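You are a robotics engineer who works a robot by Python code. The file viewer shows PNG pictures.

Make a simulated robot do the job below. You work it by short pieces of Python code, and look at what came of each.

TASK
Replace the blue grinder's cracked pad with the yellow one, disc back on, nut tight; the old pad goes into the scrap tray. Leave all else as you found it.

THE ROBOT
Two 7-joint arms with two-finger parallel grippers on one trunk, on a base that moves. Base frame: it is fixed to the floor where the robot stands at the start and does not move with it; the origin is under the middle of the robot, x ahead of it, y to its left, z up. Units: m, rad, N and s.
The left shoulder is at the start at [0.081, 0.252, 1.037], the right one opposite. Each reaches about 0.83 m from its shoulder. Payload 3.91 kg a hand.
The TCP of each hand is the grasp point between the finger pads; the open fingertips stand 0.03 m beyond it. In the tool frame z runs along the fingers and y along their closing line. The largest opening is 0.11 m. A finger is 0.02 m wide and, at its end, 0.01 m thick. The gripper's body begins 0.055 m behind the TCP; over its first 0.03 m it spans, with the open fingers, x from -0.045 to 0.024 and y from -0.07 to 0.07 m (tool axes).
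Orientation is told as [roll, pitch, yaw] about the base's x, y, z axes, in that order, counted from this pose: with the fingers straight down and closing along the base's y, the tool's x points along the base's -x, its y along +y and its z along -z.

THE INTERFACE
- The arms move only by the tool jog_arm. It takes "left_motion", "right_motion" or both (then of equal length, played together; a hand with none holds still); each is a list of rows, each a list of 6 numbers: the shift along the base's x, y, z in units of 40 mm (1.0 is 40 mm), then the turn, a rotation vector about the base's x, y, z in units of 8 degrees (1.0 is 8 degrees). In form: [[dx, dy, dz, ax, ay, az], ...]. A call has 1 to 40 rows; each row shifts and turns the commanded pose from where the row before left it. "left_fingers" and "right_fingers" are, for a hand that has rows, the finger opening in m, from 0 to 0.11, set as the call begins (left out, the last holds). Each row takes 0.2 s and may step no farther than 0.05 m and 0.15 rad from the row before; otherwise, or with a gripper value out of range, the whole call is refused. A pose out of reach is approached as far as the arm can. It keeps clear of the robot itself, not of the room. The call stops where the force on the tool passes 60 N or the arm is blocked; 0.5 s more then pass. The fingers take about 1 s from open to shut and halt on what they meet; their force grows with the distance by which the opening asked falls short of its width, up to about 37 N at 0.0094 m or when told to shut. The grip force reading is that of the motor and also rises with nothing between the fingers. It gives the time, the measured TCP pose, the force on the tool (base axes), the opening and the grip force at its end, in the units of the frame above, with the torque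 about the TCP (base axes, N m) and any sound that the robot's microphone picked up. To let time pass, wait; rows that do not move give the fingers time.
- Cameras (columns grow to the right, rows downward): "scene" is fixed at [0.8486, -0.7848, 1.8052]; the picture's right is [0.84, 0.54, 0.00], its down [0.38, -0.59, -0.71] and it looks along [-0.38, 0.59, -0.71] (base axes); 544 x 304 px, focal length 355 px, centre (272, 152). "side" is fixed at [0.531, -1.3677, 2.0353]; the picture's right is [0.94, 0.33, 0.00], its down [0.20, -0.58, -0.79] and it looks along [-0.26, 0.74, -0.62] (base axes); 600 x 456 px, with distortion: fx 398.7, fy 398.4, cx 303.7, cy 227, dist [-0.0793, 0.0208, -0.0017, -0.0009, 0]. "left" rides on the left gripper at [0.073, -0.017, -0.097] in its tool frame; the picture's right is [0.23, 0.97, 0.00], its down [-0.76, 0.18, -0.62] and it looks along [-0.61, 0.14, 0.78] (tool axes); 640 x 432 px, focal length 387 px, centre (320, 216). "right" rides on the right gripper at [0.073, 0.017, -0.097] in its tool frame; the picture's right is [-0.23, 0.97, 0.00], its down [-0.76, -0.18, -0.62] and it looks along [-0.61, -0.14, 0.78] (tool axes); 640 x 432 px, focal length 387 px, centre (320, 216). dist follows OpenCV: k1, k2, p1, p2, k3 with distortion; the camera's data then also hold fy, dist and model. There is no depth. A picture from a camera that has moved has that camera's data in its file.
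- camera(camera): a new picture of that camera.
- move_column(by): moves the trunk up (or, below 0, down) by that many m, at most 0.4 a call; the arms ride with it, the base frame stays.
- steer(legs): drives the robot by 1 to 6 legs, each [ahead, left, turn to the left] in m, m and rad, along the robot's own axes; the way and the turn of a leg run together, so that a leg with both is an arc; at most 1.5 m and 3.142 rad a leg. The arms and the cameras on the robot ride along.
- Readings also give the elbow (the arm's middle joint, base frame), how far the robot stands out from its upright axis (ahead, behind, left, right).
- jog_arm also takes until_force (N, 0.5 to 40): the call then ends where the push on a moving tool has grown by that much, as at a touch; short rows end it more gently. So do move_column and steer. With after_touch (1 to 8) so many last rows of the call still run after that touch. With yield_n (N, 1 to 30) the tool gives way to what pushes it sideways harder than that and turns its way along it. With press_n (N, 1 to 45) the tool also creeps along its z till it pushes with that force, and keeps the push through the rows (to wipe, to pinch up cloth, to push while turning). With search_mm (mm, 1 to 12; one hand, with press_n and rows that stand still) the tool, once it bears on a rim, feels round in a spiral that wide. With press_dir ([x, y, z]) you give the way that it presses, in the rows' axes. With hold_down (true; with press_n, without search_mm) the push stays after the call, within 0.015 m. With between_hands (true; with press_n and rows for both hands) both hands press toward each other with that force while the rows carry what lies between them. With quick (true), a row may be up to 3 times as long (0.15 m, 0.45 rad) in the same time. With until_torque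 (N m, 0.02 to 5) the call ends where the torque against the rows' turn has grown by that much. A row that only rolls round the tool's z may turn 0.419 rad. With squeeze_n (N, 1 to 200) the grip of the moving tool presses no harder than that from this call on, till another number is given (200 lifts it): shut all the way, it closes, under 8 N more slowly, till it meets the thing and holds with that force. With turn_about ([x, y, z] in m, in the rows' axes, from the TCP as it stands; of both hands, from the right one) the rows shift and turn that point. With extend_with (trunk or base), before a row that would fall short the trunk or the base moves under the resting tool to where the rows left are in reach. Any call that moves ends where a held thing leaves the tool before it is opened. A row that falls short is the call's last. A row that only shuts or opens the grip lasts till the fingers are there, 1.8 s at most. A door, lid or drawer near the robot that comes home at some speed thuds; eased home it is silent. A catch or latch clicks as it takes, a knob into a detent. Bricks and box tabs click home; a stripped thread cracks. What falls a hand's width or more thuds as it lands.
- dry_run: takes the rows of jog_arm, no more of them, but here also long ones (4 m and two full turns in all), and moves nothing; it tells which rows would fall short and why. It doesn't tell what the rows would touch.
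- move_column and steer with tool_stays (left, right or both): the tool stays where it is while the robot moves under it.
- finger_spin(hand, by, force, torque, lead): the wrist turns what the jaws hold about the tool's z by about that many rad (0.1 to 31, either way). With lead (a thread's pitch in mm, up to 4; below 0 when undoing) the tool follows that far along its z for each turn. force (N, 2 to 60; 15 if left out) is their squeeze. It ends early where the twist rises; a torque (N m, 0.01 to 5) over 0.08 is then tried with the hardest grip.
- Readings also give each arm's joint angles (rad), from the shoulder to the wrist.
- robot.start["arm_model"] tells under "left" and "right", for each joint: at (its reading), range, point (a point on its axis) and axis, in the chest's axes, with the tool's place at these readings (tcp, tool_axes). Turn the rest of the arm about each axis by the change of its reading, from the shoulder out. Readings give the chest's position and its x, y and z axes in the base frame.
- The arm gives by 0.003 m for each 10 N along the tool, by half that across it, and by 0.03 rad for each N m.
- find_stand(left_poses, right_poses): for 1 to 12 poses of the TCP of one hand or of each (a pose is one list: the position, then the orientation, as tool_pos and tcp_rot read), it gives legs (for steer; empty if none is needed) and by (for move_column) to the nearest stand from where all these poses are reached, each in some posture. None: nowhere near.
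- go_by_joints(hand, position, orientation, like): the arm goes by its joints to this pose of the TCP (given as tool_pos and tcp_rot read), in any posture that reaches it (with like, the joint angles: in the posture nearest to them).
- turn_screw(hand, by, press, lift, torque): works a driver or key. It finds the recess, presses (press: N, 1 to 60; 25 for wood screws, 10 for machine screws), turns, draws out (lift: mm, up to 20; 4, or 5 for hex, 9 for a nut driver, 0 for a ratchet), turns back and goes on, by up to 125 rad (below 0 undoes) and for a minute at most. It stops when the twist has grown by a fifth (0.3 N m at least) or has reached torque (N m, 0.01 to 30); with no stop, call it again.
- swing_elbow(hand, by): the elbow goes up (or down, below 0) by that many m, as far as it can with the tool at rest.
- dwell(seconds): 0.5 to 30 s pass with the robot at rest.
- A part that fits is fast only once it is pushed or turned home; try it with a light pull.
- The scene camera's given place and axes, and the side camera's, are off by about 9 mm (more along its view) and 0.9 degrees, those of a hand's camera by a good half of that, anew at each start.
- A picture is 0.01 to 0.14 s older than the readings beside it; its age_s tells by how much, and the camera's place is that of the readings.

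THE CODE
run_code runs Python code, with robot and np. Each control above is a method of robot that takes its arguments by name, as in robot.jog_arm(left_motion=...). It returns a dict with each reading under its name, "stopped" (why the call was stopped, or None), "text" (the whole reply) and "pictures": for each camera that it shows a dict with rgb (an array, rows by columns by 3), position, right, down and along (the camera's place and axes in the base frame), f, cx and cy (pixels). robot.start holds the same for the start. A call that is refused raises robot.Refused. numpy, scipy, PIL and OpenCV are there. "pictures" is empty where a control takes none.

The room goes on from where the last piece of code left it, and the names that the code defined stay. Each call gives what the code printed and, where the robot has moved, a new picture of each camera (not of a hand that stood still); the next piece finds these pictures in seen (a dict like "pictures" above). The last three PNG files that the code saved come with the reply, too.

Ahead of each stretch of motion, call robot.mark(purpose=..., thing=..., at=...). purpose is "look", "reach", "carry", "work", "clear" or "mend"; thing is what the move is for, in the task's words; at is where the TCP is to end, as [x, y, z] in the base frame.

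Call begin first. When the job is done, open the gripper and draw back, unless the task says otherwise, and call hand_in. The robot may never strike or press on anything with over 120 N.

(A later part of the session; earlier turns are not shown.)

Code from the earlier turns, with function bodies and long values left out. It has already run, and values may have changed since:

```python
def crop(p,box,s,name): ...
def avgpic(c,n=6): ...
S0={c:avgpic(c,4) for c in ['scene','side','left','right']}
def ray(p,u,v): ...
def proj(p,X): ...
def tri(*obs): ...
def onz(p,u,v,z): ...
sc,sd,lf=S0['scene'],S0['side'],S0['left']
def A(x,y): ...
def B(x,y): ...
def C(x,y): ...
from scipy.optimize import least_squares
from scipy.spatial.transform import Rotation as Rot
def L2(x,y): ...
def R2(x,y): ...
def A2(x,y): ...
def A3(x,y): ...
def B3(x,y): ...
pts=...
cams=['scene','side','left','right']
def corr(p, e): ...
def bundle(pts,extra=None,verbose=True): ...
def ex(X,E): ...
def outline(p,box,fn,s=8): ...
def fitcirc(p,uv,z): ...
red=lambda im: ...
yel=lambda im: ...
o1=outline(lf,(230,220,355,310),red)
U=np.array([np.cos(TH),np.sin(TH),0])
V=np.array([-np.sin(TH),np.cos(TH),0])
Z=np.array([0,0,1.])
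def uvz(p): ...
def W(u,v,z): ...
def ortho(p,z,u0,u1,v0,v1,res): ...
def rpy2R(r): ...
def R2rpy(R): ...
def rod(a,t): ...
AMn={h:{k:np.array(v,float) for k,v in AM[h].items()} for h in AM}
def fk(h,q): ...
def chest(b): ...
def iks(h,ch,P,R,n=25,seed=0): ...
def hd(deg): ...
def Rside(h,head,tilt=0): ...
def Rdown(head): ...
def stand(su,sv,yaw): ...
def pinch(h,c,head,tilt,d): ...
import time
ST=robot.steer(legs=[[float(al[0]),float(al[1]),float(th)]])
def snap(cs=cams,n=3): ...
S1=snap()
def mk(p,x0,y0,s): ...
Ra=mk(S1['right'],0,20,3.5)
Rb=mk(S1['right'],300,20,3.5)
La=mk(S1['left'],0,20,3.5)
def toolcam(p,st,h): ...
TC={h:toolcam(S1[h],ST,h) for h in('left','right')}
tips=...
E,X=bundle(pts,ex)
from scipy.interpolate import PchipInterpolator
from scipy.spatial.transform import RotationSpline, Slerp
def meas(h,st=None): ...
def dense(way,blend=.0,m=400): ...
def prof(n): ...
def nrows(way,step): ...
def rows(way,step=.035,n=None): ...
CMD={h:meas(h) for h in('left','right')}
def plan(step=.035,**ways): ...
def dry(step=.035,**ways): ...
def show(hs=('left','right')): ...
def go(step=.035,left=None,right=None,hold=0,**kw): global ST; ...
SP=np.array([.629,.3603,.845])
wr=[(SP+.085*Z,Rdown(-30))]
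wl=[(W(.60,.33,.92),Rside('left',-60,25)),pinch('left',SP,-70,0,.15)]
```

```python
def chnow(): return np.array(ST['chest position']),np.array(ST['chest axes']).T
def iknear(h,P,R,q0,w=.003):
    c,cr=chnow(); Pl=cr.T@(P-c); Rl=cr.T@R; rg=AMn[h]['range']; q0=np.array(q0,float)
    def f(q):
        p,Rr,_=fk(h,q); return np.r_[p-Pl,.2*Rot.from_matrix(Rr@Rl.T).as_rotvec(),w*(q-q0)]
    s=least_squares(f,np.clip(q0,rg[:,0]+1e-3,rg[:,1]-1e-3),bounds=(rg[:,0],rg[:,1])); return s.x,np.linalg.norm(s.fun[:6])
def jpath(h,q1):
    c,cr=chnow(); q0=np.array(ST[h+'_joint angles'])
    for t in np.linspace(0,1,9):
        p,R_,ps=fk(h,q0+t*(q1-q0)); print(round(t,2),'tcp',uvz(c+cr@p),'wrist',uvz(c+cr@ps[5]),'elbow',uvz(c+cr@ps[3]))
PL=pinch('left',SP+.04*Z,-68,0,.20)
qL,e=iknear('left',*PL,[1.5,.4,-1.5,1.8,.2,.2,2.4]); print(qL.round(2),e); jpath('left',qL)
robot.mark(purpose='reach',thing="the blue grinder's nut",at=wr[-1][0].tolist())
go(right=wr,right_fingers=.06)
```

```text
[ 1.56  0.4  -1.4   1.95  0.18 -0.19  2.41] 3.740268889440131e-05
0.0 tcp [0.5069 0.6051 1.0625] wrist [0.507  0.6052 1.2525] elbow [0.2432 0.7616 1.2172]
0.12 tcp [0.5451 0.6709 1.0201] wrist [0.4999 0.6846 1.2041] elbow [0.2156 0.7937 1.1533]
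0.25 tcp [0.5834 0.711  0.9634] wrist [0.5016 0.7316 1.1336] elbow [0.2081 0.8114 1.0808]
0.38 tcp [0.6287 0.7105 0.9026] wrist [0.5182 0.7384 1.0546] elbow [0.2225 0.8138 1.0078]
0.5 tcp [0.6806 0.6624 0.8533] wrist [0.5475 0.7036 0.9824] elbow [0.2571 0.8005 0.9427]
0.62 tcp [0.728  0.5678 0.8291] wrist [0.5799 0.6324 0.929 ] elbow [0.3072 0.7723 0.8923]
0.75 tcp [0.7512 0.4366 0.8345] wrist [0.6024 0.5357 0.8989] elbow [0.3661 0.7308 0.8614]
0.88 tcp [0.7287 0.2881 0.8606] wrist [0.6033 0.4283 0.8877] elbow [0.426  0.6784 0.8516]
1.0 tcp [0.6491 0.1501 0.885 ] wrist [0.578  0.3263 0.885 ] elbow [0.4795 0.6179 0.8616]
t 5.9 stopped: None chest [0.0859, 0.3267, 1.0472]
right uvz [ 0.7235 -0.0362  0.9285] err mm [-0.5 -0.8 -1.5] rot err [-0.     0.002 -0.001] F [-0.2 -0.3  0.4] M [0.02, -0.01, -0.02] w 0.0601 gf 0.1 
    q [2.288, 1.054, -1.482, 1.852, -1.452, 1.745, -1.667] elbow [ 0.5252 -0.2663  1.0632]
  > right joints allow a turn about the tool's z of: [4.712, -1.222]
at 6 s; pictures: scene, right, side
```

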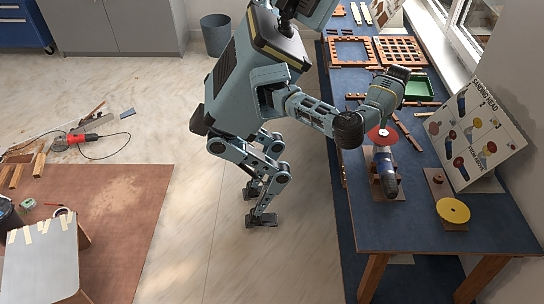

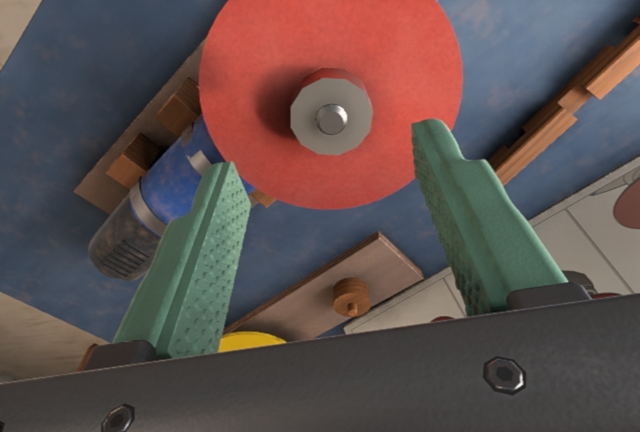

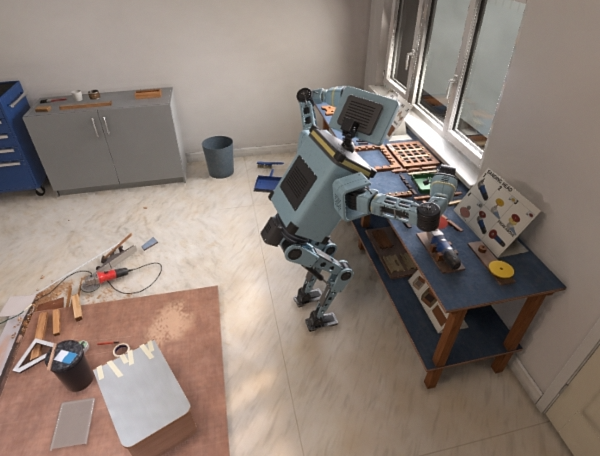

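```python
S2=snap(['right']); ST2=ST
PL=pinch('left',SP+.05*Z,-68,0,.20)
qL,e=iknear('left',*PL,[1.5,.45,-1.4,1.9,.3,-.2,2.3])
robot.mark(purpose='reach',thing='the disc',at=PL[0].tolist())
ST=robot.go_by_joints(hand='left',position=PL[0].tolist(),orientation=R2rpy(PL[1]).tolist(),like=qL.tolist())
CMD['left']=PL; show()
S3=snap(['left']); ST3=ST
crop(S2['right'],(60,0,480,380),3,'a.png')
crop(S3['left'],(0,0,640,432),2,'b.png')
```

```text
t 12.0 stopped: None chest [0.0857, 0.3267, 1.0477]
left uvz [0.6487 0.1502 0.8956] err mm [-0.4  0.1  0.6] rot err [ 0.004 -0.001 -0.003] F [-0.1 -0.1  0.3] M [0.02, 0.0, -0.03] w 0.11 gf 0.0 
    q [1.641, 0.405, -1.454, 1.96, -0.016, -0.201, 2.67] elbow [0.4888 0.6214 0.8811]
right uvz [ 0.7234 -0.0358  0.9288] err mm [-0.6 -0.4 -1.2] rot err [ 0.     0.    -0.001] F [0.5 0.5 0.1] M [-0.03, -0.03, -0.01] w 0.0601 gf 0.1 
    q [2.288, 1.052, -1.484, 1.852, -1.452, 1.744, -1.667] elbow [ 0.5242 -0.2617  1.0648]
at 12 s; pictures: scene, left, side, a.png, b.png
```

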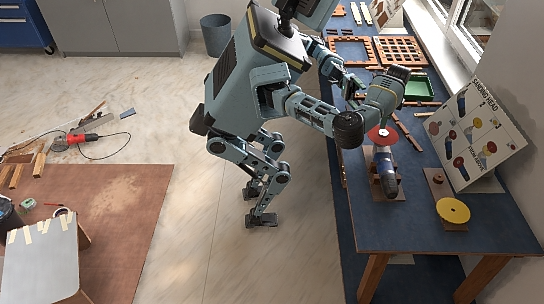

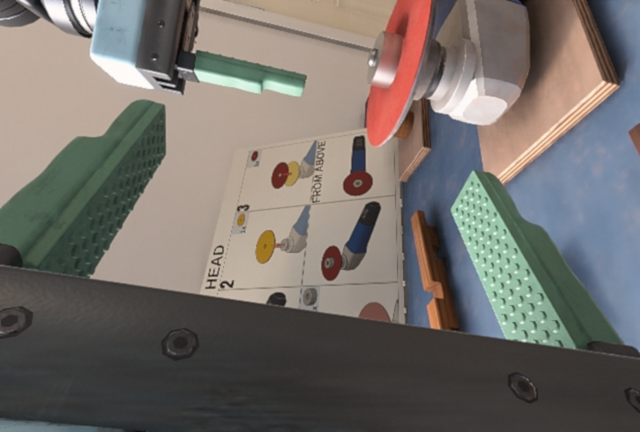

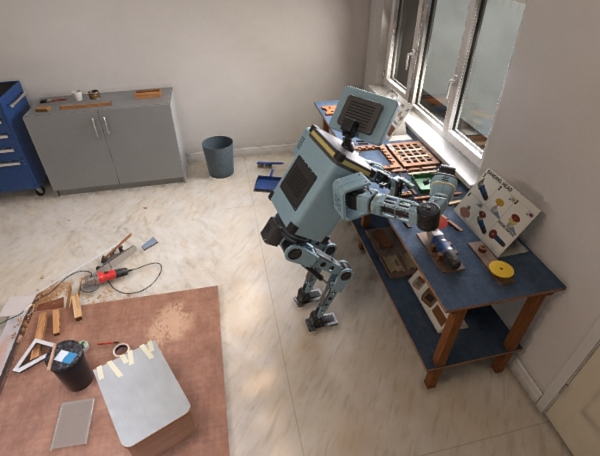

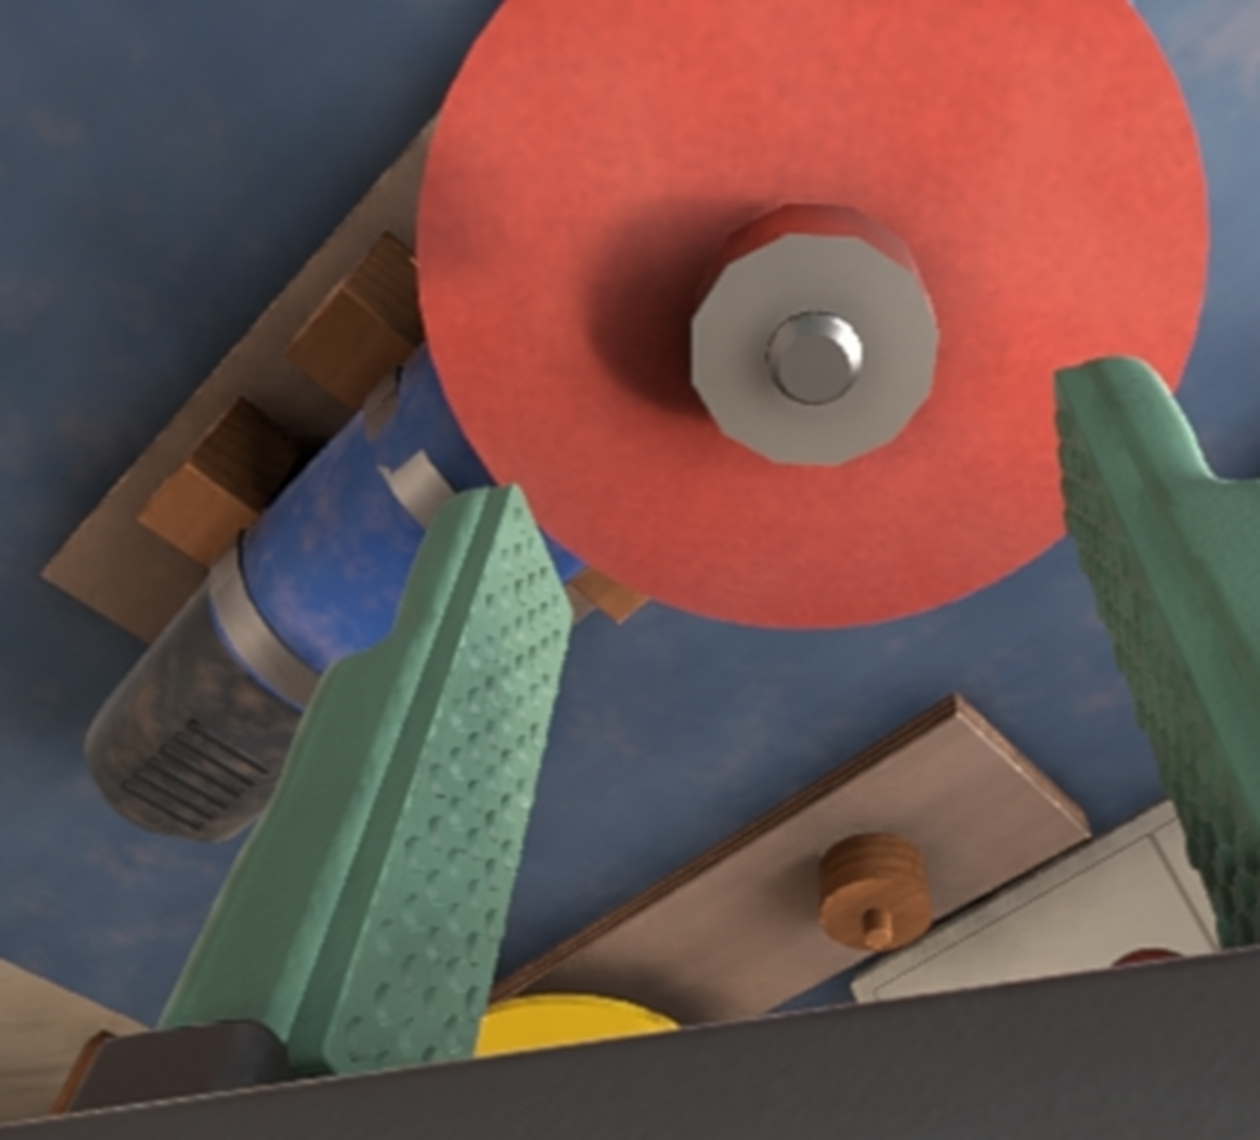

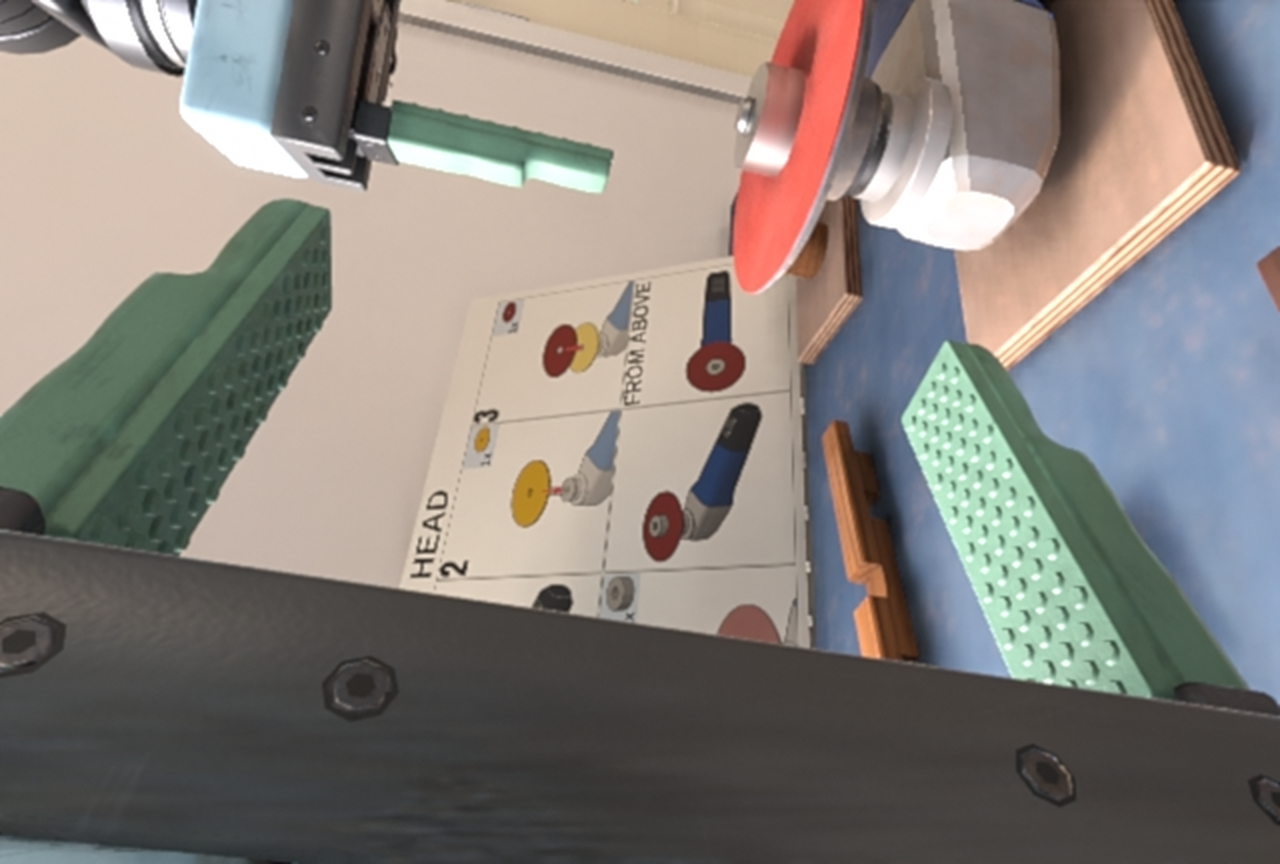

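```python
crop(S3['left'],(250,0,470,160),6,'a.png')
crop(S2['right'],(215,55,435,220),6,'b.png')
crop(S2['right'],(210,220,450,360),5,'c.png')
```

```text
at 12 s; pictures: a.png, b.png, c.png
```

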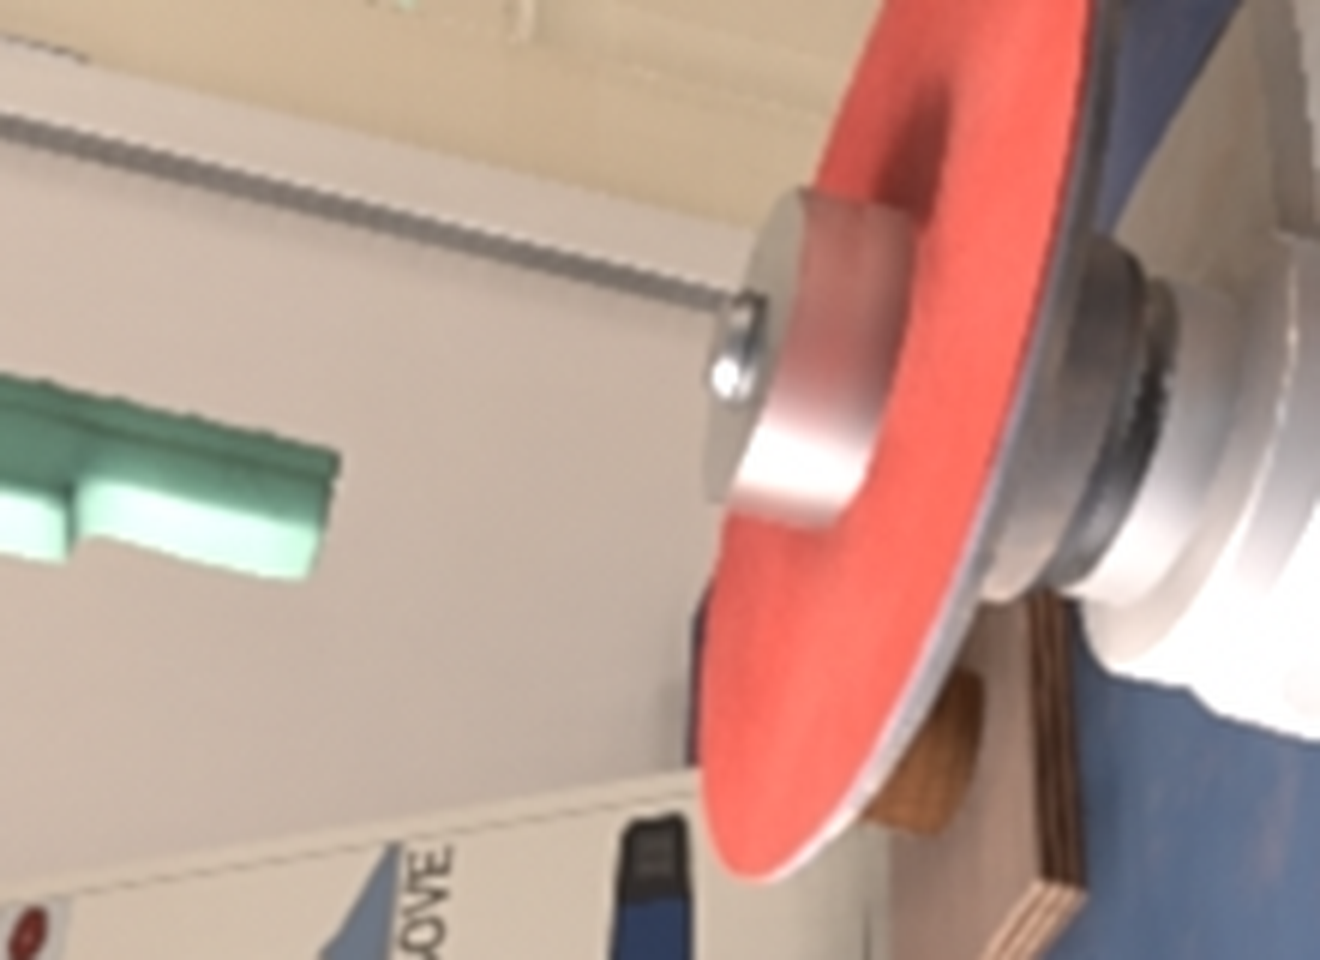

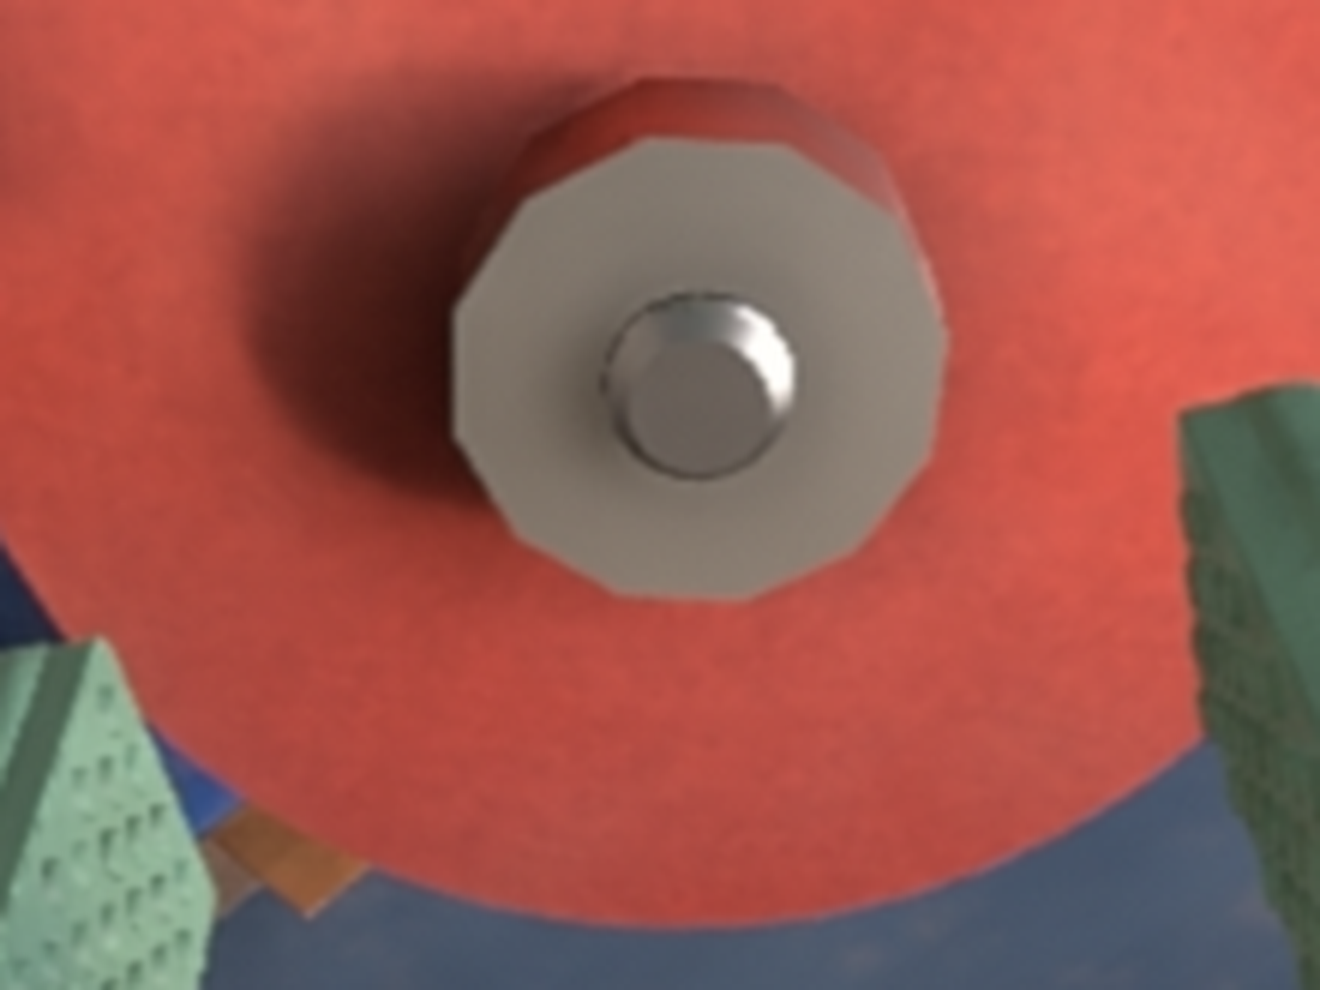

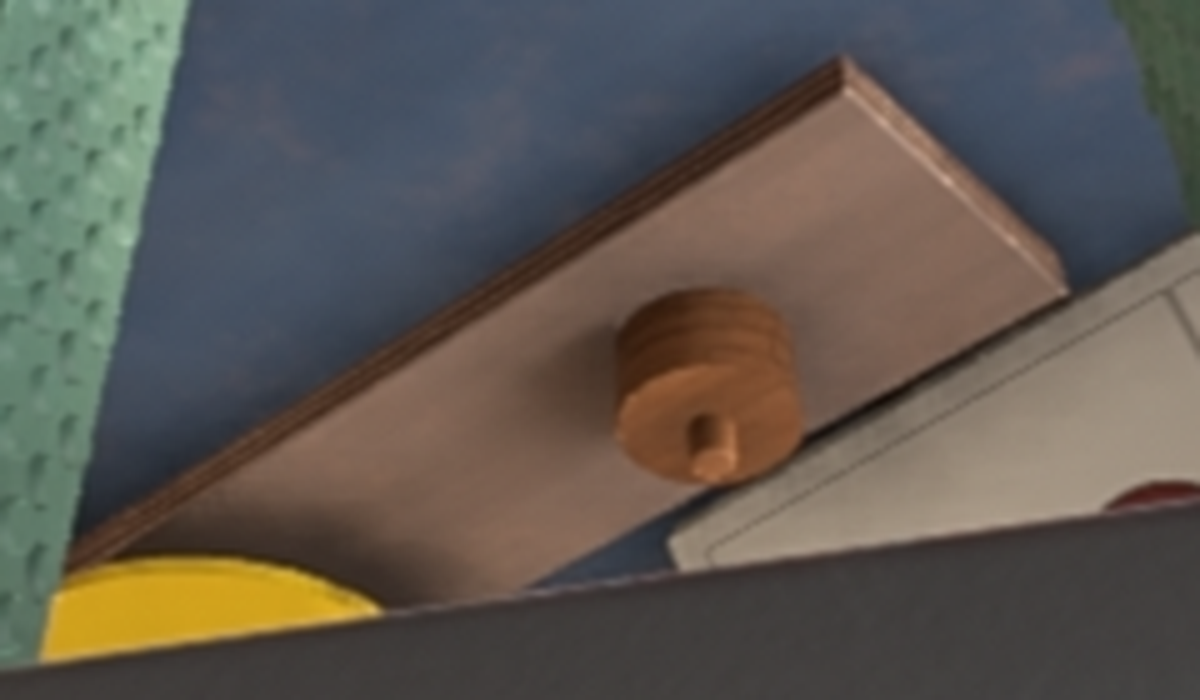

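```python
Rc=mk(S2['right'],215,55,6); Rd=mk(S2['right'],210,220,5); Re=mk(S2['right'],60,0,3); Lb=mk(S3['left'],250,0,6); Lc=mk(S3['left'],0,0,2)
NOM={}
for h,s in(('left',-1),('right',1)):
    al=np.array([-.6085,-.1417*s,.7808]); al/=np.linalg.norm(al); rr=np.cross(al,Z); rr/=np.linalg.norm(rr)
    NOM[h]=dict(position=np.array([.073,.017*s,-.097]),along=al,right=rr,down=np.cross(al,rr),f=386.8,cx=320.,cy=216.)
print(NOM['right'])
pts['nut']=pts['nut'][:3]+[Rc(700,381),Lb(755,345)]
pts['stip']=[Rc(698,404),Lb(727,340)]
pts['b1'].append(Lc(1207,161)); pts['b1l']=[Lc(1239,169),Ra(306,283),C(865,93)]
pts['b2']=pts['b2'][:3]+[Re(42,575)]
pts['c1']+=[Rd(845,88),Lb(1042,880)]; pts['c1l']=[Rd(842,54),Lb(1086,892)]
pts['c4']=[Rd(1068,293),Lc(800,361),A3(700,464)]
pts['post'][-1]=Ra(70,1016); pts['post'].append(Rd(710,429))
pts['card2'].append(Rd(668,537))
pts['s3a'].append(Lc(828,427))
pts['blk1']=[Re(139,518),C(232,372)]; pts['blk2']=[Re(187,461),C(296,352)]
fing=[('right',.11,sx,sy,o) for (sx,sy),o in tips['right']]+[('left',.11,sx,sy,o) for (sx,sy),o in tips['left']]+[('right',.0601,1,-1,Rc(104,636)),('right',.0601,-1,-1,Rc(219,893)),('right',.0601,1,1,Rc(1178,411))]
circ=[(lf,o1[::40]),(S2['right'],np.array([q for q in outline(S2['right'],(190,0,470,215),red)[::50] if q[1]>3 and abs(np.hypot(q[0]-331,q[1]-75)-132)<7 and not(q[0]>400 and q[1]>120) and not(q[0]<280 and q[1]>150) and not (q[0]<215)]))]
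def bundle2(pts,fing,circ,ex,verbose=('nut','stip','b1','b1l','c1','c1l','post','yel','tab')):
    names=list(pts); pics={}
    for n in names:
        for p,u,v in pts[n]:
            if p['name'] in('left','right'): pics[id(p)]=p
    for p,_ in circ: pics[id(p)]=p
    pk=list(pics); nP=len(pk); o=24+6*nP
    x0=np.r_[np.concatenate([E[c] for c in cams]),np.zeros(6*nP),[.01,0,.03],[.629,.36,.845,.0625],np.concatenate([X[n] if n in X else tri(*pts[n])[0] for n in names])]
    def unpack(x):
        Ee={c:x[6*i:6*i+6] for i,c in enumerate(cams)}
        Cp={k:corr(pics[k],Ee[pics[k]['name']]+x[24+6*i:30+6*i]) for i,k in enumerate(pk)}
        Cp[id(sc)]=corr(sc,Ee['scene']); Cp[id(sd)]=corr(sd,Ee['side'])
        return Ee,Cp,x[o:o+3],x[o+3:o+7],{n:x[o+7+3*i:o+10+3*i] for i,n in enumerate(names)}
    def res(x):
        Ee,Cp,fg,dc,Xx=unpack(x); r=[]
        for c in cams:
            s=1 if c in('scene','side') else .6
            r+=list(Ee[c][:3]/(np.array([.005,.005,.008])*s))+list(Ee[c][3:]/(.009*s))
        r+=list(x[24:o]/np.tile([.0005]*3+[.0012]*3,nP))
        r+=list((fg-[.01,0,.03])/[.001,.0007,.002])
        for n in names:
            for p,u,v in pts[n]: r+=list((proj(Cp[id(p)],Xx[n])[0]-[u,v])/(.5 if p['name'] in('scene','side') else .6))
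        for h,w,sx,sy,(p,u,v) in fing: r+=list((proj(corr(NOM[h],Ee[h]),[sx*fg[0],sy*(w/2+fg[1]),fg[2]])[0]-[u,v])/.6)
        for p,uv in circ:
            c=Cp[id(p)]; d=c['along']+np.outer((uv[:,0]-c['cx'])/c['f'],c['right'])+np.outer((uv[:,1]-c['cy'])/c['f'],c['down'])
            Q=c['position']+d*((dc[2]-c['position'][2])/d[:,2])[:,None]
            r+=list((np.linalg.norm(Q[:,:2]-dc[:2],axis=1)-dc[3])/(.004*np.linalg.norm(c['position']-dc[:3])))
        r+=[(dc[3]-.0625)/.0005]+list(ex(Xx,Ee))
        return np.array(r)
    s=least_squares(res,x0,loss='soft_l1',f_scale=1.5,x_scale=.001,max_nfev=25)
    Ee,Cp,fg,dc,Xx=unpack(s.x); sg=np.sqrt(np.diag(np.linalg.pinv(s.jac.T@s.jac)))
    print('cost',s.cost,len(s.fun)-len(s.x))
    for i,c in enumerate(cams): print(c,Ee[c].round(4),sg[6*i:6*i+6].round(4))
    print('finger',fg.round(4),sg[o:o+3].round(4),'disc',uvz(dc[:3]),dc[3].round(4))
    for i,n in enumerate(names):
        if n in verbose: print(n,uvz(Xx[n]),sg[o+7+3*i:o+10+3*i].round(4))
    return Ee,Cp,fg,dc,Xx
t0=time.time(); E,CP,FG,DC,X=bundle2(pts,fing,circ,ex); print(time.time()-t0)
P_,R_=meas('right'); print('right tip in left picture',proj(CP[id(S3['left'])],P_+R_@[-FG[0],.03,FG[2]]),Lb(341,457)[1:])
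nv=[(645,137),(787,143),(894,218),(947,337),(929,458),(857,552),(748,601),(622,597),(517,538),(455,437),(454,313),(523,202)]
Q=np.array([onz(CP[id(S2['right'])],*Rc(*a)[1:],X['nut'][2]) for a in nv]); c=Q.mean(0); print(uvz(c),np.linalg.norm(Q-c,axis=1).round(4),(np.degrees(np.arctan2((Q-c)@V,(Q-c)@U))%30).round(1))
```

```text
{'position': array([ 0.073,  0.017, -0.097]), 'along': array([-0.60850007, -0.14170002,  0.78080009]), 'right': array([-0.22679952,  0.97394147,  0.        ]), 'down': array([-0.76045358, -0.17708508, -0.62478094]), 'f': 386.8, 'cx': 320.0, 'cy': 216.0}
cost 52.60987986141225 249
scene [ 0.0042 -0.0002 -0.0061  0.0074 -0.0101  0.0027] [0.0044 0.004  0.0052 0.0023 0.0029 0.003 ]
side [ 0.001  -0.0012  0.0082  0.0028  0.0044 -0.0081] [0.0046 0.0046 0.0069 0.002  0.0022 0.0033]
left [-0.0009  0.0008  0.0017  0.0005  0.0019 -0.0014] [0.0003 0.0006 0.0007 0.0018 0.0017 0.0013]
right [-0.0024 -0.001   0.0072  0.0044  0.0051  0.0018] [0.0003 0.0007 0.0007 0.0025 0.002  0.0012]
finger [0.0096 0.0009 0.0274] [0.0001 0.0003 0.0009] disc [ 0.728  -0.0351  0.8401] 0.0627
nut [ 0.7284 -0.035   0.8531] [0.0008 0.0005 0.0008]
b1 [0.6694 0.0156 0.7322] [0.001  0.0006 0.001 ]
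tab [ 0.5706 -0.4905  0.723 ] [0.0024 0.0014 0.0023]
yel [ 0.9308 -0.3482  0.7568] [0.003  0.0117 0.0113]
post [ 0.9329 -0.1883  0.756 ] [0.0019 0.001  0.0015]
c1 [ 0.8968 -0.1189  0.7315] [0.0016 0.0008 0.0012]
stip [ 0.7286 -0.0354  0.8566] [0.0008 0.0005 0.0008]
b1l [0.6702 0.0143 0.7202] [0.0013 0.0007 0.0015]
c1l [ 0.8966 -0.1181  0.7217] [0.0022 0.0008 0.0017]
8.968200922012329
right tip in left picture [[304.02772366  80.54775841]] (306.3333333333333, 75.66666666666667)
[ 0.7287 -0.0354  0.8531] [0.0194 0.0193 0.0191 0.0191 0.0191 0.0193 0.0192 0.0191 0.0192 0.0192
 0.0193 0.0192] [29.2 28.7 29.5 28.5 28.4 29.4  0.1 29.  29.  29.3 29.4 29.1]
at 12 s; pictures: none, as the robot has not moved
```

```python
print(proj(CP[id(S3['left'])],P_+R_@[FG[0],.03,FG[2]]))
SP=W(.7286,-.0353,.840)
tg=(SP+.0325*Z+W(.0005,.0006,0),Rdown(-46))
robot.mark(purpose='reach',thing="the blue grinder's nut",at=tg[0].tolist())
go(step=.015,right=[tg],right_fingers=.047)
S4=snap(['left','right']); ST4=ST
crop(S4['left'],(290,0,470,160),6,'a.png')
crop(S4['right'],(215,55,435,240),5,'b.png')
```

```text
[[306.83391173  71.49630482]]
t 14.2 stopped: None chest [0.0858, 0.3267, 1.0477]
right uvz [ 0.7294 -0.0358  0.8721] err mm [ 0.3 -1.1 -0.4] rot err [-0.001 -0.004 -0.002] F [ 0.7 -0.3  0. ] M [-0.01, 0.01, 0.02] w 0.0474 gf 0.0 
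    q [2.182, 1.059, -1.52, 1.864, -1.545, 1.634, -1.393] elbow [ 0.5259 -0.2679  1.0442]
  > right joints allow a turn about the tool's z of: [4.363, -1.571]
at 14 s; pictures: scene, right, side, a.png, b.png
```

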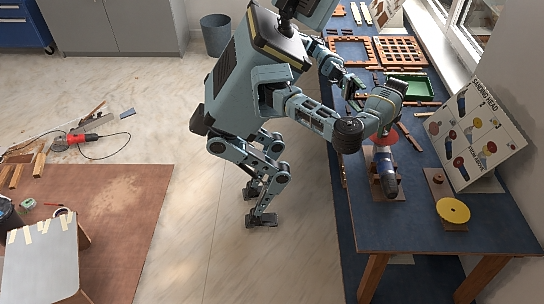

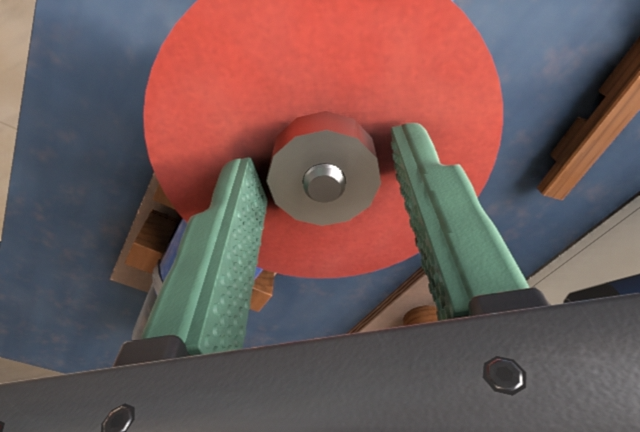

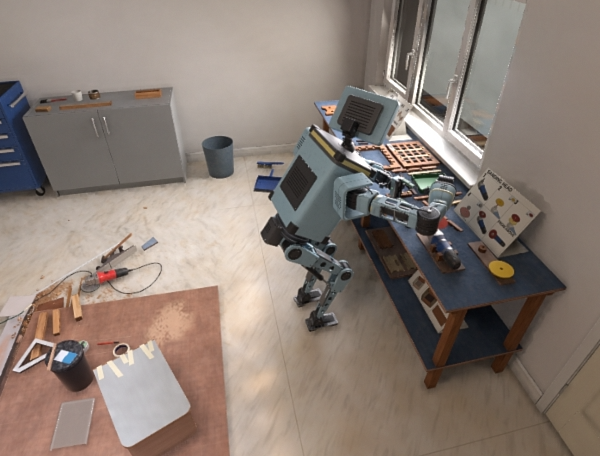

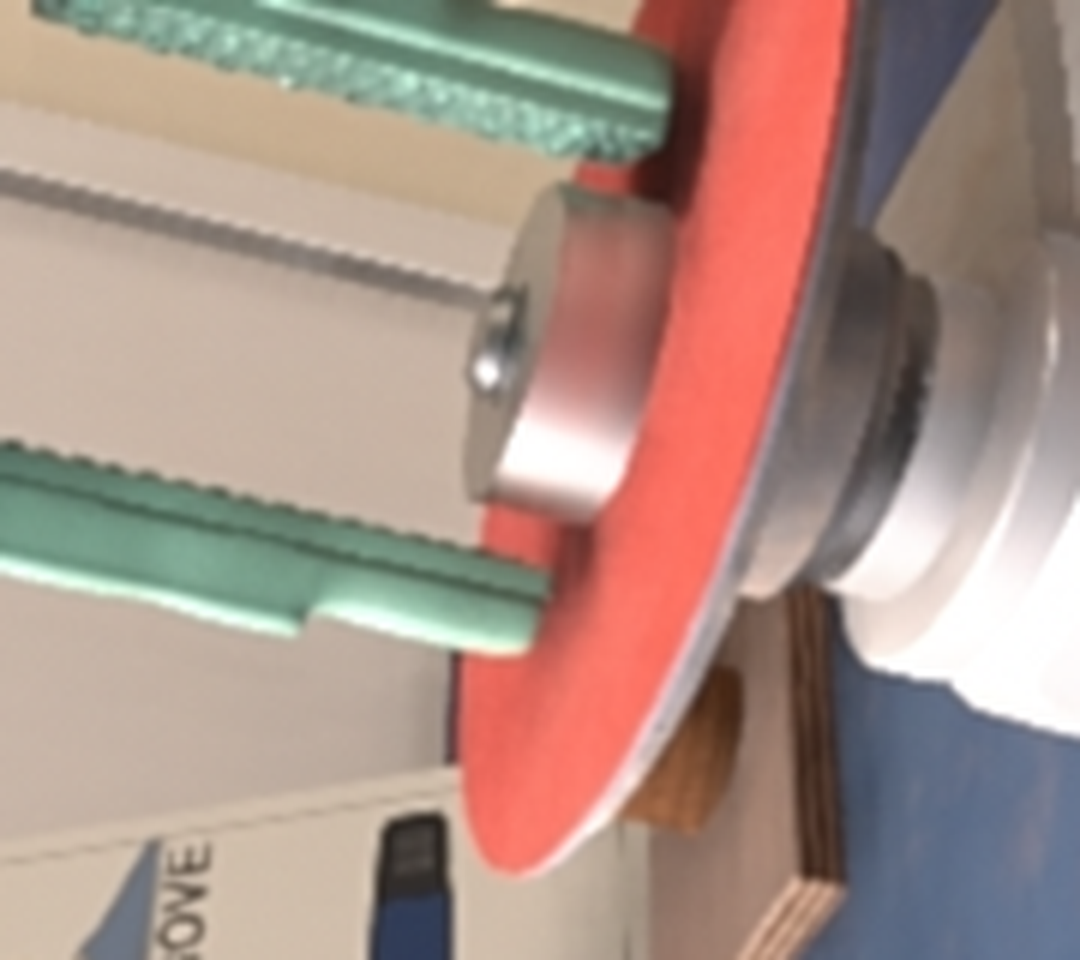

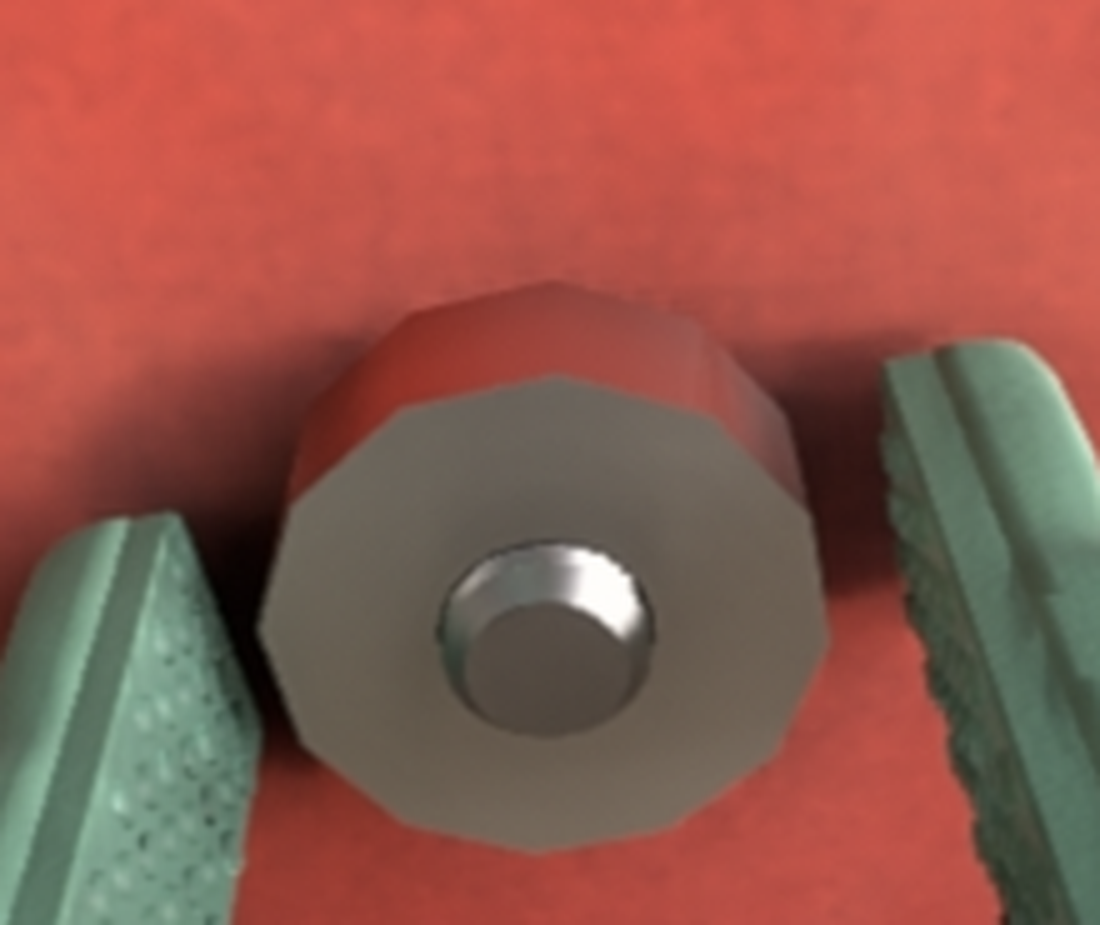

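```python
Rf=mk(S4['right'],215,55,5); Ld=mk(S4['left'],290,0,6)
nv2=[(559,374),(710,416),(812,517),(830,639),(779,753),(675,828),(541,854),(406,823),(303,742),(257,627),(289,503),(400,409)]
TCr=corr(NOM['right'],E['right']); TCl=corr(NOM['left'],E['left'])
def nutfit(obs):
    for z in(.018,.019,.020,.021):
        Q=np.array([onz(TCr,*a[1:],z) for a in obs]); c=Q.mean(0); print(c.round(4),np.linalg.norm(Q-c,axis=1).mean().round(5),(np.degrees(np.arctan2((Q-c)[:,1],(Q-c)[:,0]))%30).mean().round(1))
nutfit([Rf(*a) for a in nv2])
P_,R_=meas('right')
for sx,sy,o in((1,1,Ld(553,572)),(1,-1,Ld(668,128))):
    print(proj(CP[id(S3['left'])],P_+R_@[sx*FG[0],sy*(.0237+FG[1]),FG[2]]),o[1:])
```

```text
[-0.0001 -0.0005  0.018 ] 0.01912 14.6
[-0.0008 -0.0006  0.019 ] 0.0193 14.6
[-0.0014 -0.0007  0.02  ] 0.01945 14.6
[-0.002  -0.0009  0.021 ] 0.01964 14.6
[[380.18168728  94.07182089]] (381.6666666666667, 94.83333333333333)
[[397.8244042   22.59022515]] (400.8333333333333, 20.833333333333332)
at 14 s; pictures: none, as the robot has not moved
```

```python
NUT0=meas('right'); NUTCMD=CMD['right']
robot.mark(purpose='work',thing="the blue grinder's nut",at=(NUT0[0]+.002*Z).tolist())
ST=robot.finger_spin(hand='right',by=-6.28,force=37,torque=1.5,lead=-2); show(('right',)); print(ST['text'])
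S5=snap(['left','right'])
crop(S5['left'],(290,0,470,160),6,'a.png')
crop(S5['right'],(215,55,435,240),5,'b.png')
```

```text
t 30.1 stopped: None chest [0.0859, 0.3267, 1.0477]
right uvz [ 0.7288 -0.0358  0.8755] err mm [-0.3 -1.1  3. ] rot err [ 0.007 -0.002 -0.004] F [ 0.2  1.1 -0.4] M [-0.02, -0.01, -0.05] w 0.0553 gf 0.1 
    q [1.873, 1.021, -1.11, 1.864, -1.656, 1.81, -1.4] elbow [ 0.5277 -0.2594  0.9916]
  > left_mean force: [-0.35, -0.11, -0.26]
  > right_mean force: [-0.11, 0.35, -1.67]
  > fingers rolled: -6.283
  > strokes: 3
time_s: 30.1
left_tool_pos: [0.4657, 0.4764, 0.8956]
left_tcp_rot: [-1.569, -0.002, 0.95]
left_ft_force: [-1.3, -0.6, -0.7]
left_mean force: [-0.35, -0.11, -0.26]
left_moment: [0.05, 0.04, 0.01]
left_grip_width: 0.11
left_gripper_force: 0.1
left_joint angles: [1.641, 0.405, -1.454, 1.962, -0.014, -0.201, 2.67]
left_elbow: [0.077, 0.7869, 0.8811]
right_tool_pos: [0.6333, 0.3625, 0.8755]
right_tcp_rot: [0.007, 0.0, -0.238]
right_ft_force: [-0.4, 1.0, -0.4]
right_mean force: [-0.11, 0.35, -1.67]
right_moment: [-0.02, -0.01, -0.05]
right_grip_width: 0.0553
right_gripper_force: 0.1
right_joint angles: [1.873, 1.021, -1.11, 1.864, -1.656, 1.81, -1.4]
right_elbow: [0.5843, 0.0658, 0.9916]
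trunk travel left (down, up): [-0.298, 0.216]
robot x, y, heading: [0.0394, 0.2849, 0.709]
stands out: [0.564, 0.316, 0.416, 0.598]
chest position: [0.0859, 0.3267, 1.0477]
chest axes: [[0.6319, 0.5407, -0.5552], [-0.6501, 0.7598, 0.0], [0.4219, 0.3609, 0.8317]]
fingers rolled: -6.283
strokes: 3
at 30 s; pictures: scene, right, side, a.png, b.png
```

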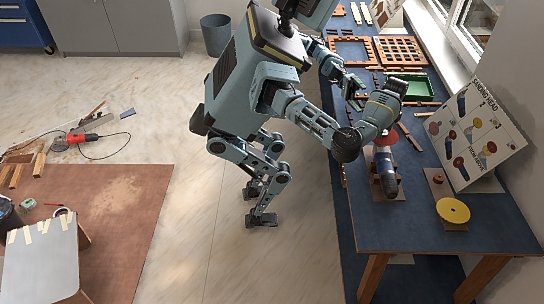

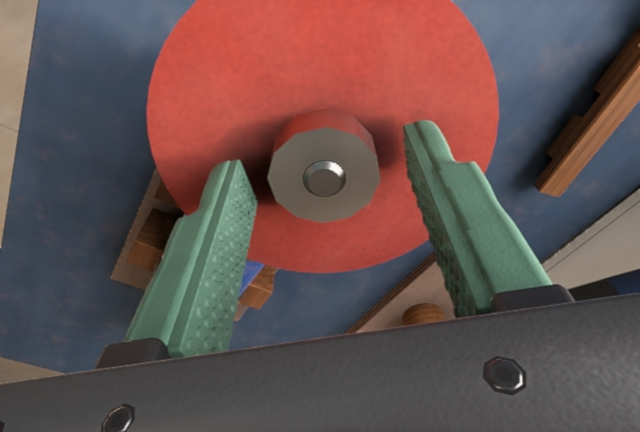

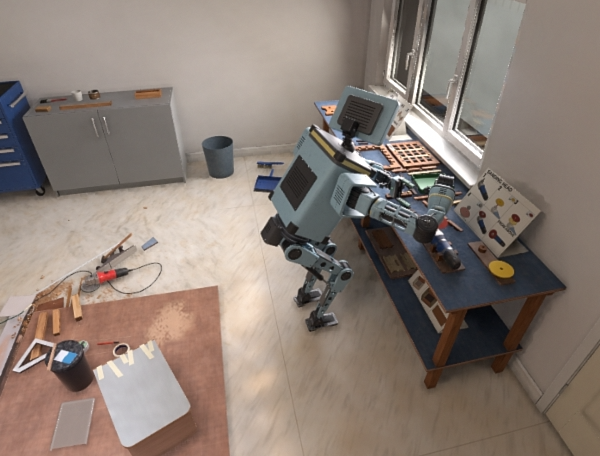

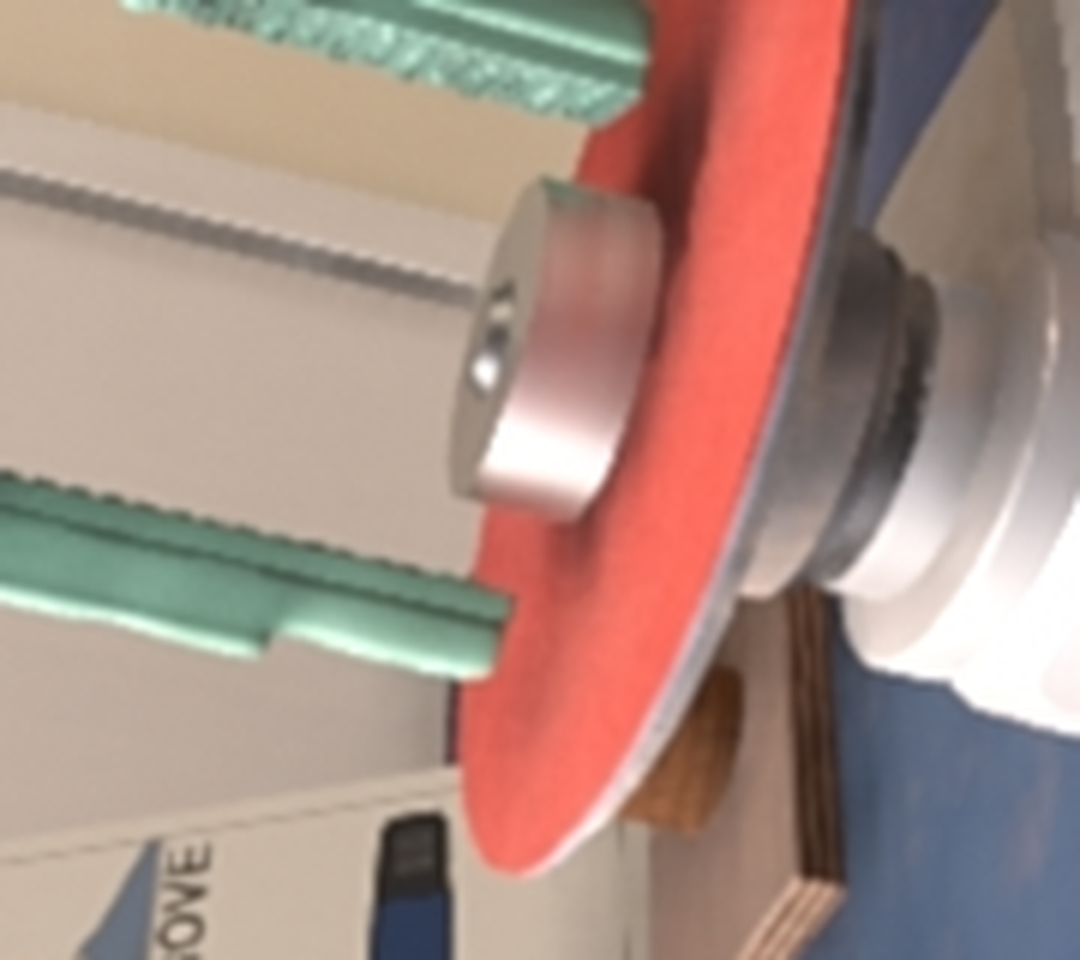

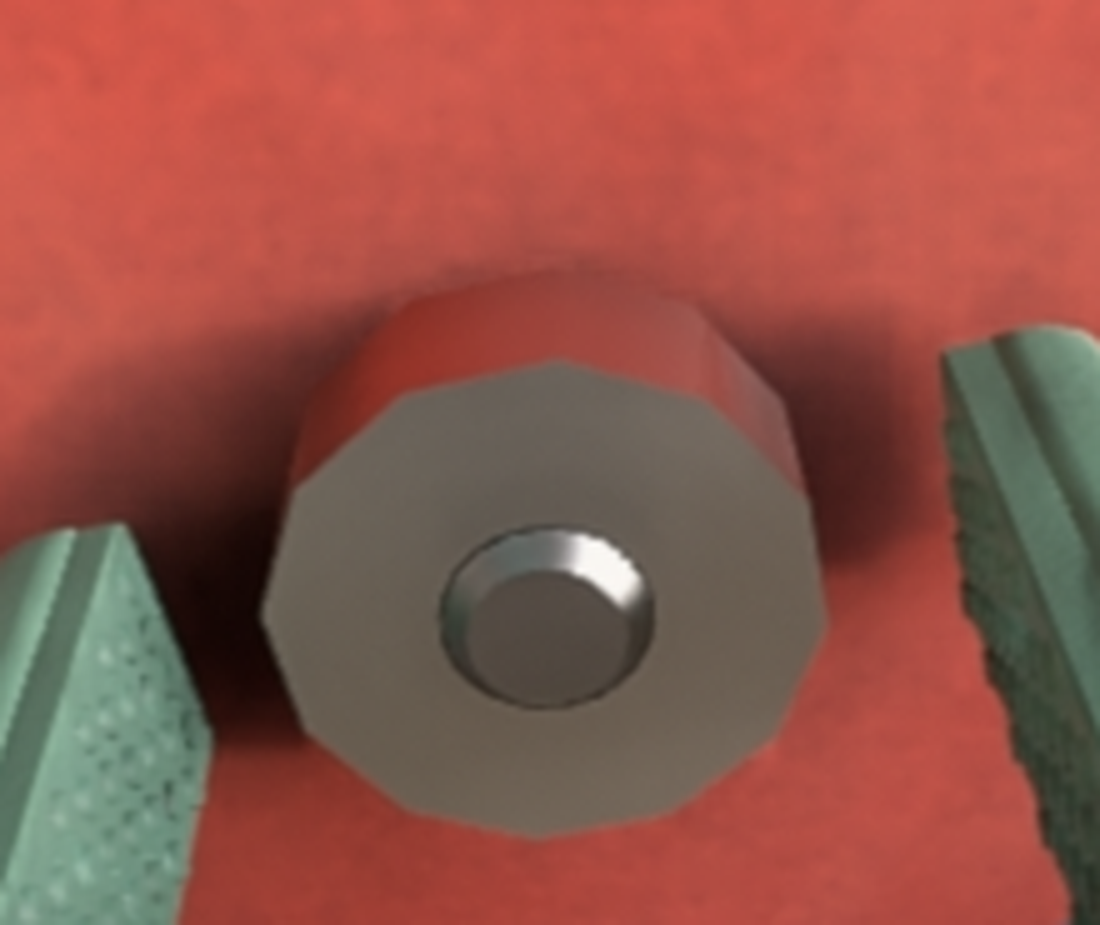

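```python
robot.mark(purpose='work',thing="the blue grinder's nut",at=(NUT0[0]+.012*Z).tolist())
CMD['right']=meas('right')
go(right=[(CMD['right'][0]-.0025*Z+W(.0003,.0004,0),CMD['right'][1])],right_fingers=.045)
ST=robot.finger_spin(hand='right',by=-31,force=30,lead=-2); show(('right',))
S5=snap(['left','right'])
crop(S5['left'],(290,0,470,160),6,'a.png')
```

```text
t 30.9 stopped: None chest [0.0858, 0.3267, 1.0477]
right uvz [ 0.7295 -0.0354  0.8724] err mm [ 0.3  0.  -0.6] rot err [-0.002 -0.001 -0.   ] F [0.1 0.5 0.8] M [-0.02, 0.01, -0.04] w 0.0454 gf 0.2 
    q [1.868, 1.021, -1.114, 1.864, -1.662, 1.805, -1.4] elbow [ 0.5266 -0.2604  0.9928]
  > right joints allow a turn about the tool's z of: [4.363, -1.571]
t 87.4 stopped: it has come off its thread and is still held chest [0.085, 0.3263, 1.0489]
right uvz [ 0.7296 -0.0357  0.8867] err mm [ 0.5 -0.3 13.7] rot err [ 0.    -0.009  1.235] F [-0.4 -0.5 -0.8] M [-0.02, -0.02, 0.01] w 0.0361 gf 29.1 
    q [1.892, 1.023, -1.107, 1.861, -1.639, 1.827, -2.632] elbow [ 0.5258 -0.2585  1.0004]
  > fingers rolled: -23.213
  > strokes: 8
at 87 s; pictures: scene, right, side, a.png
```

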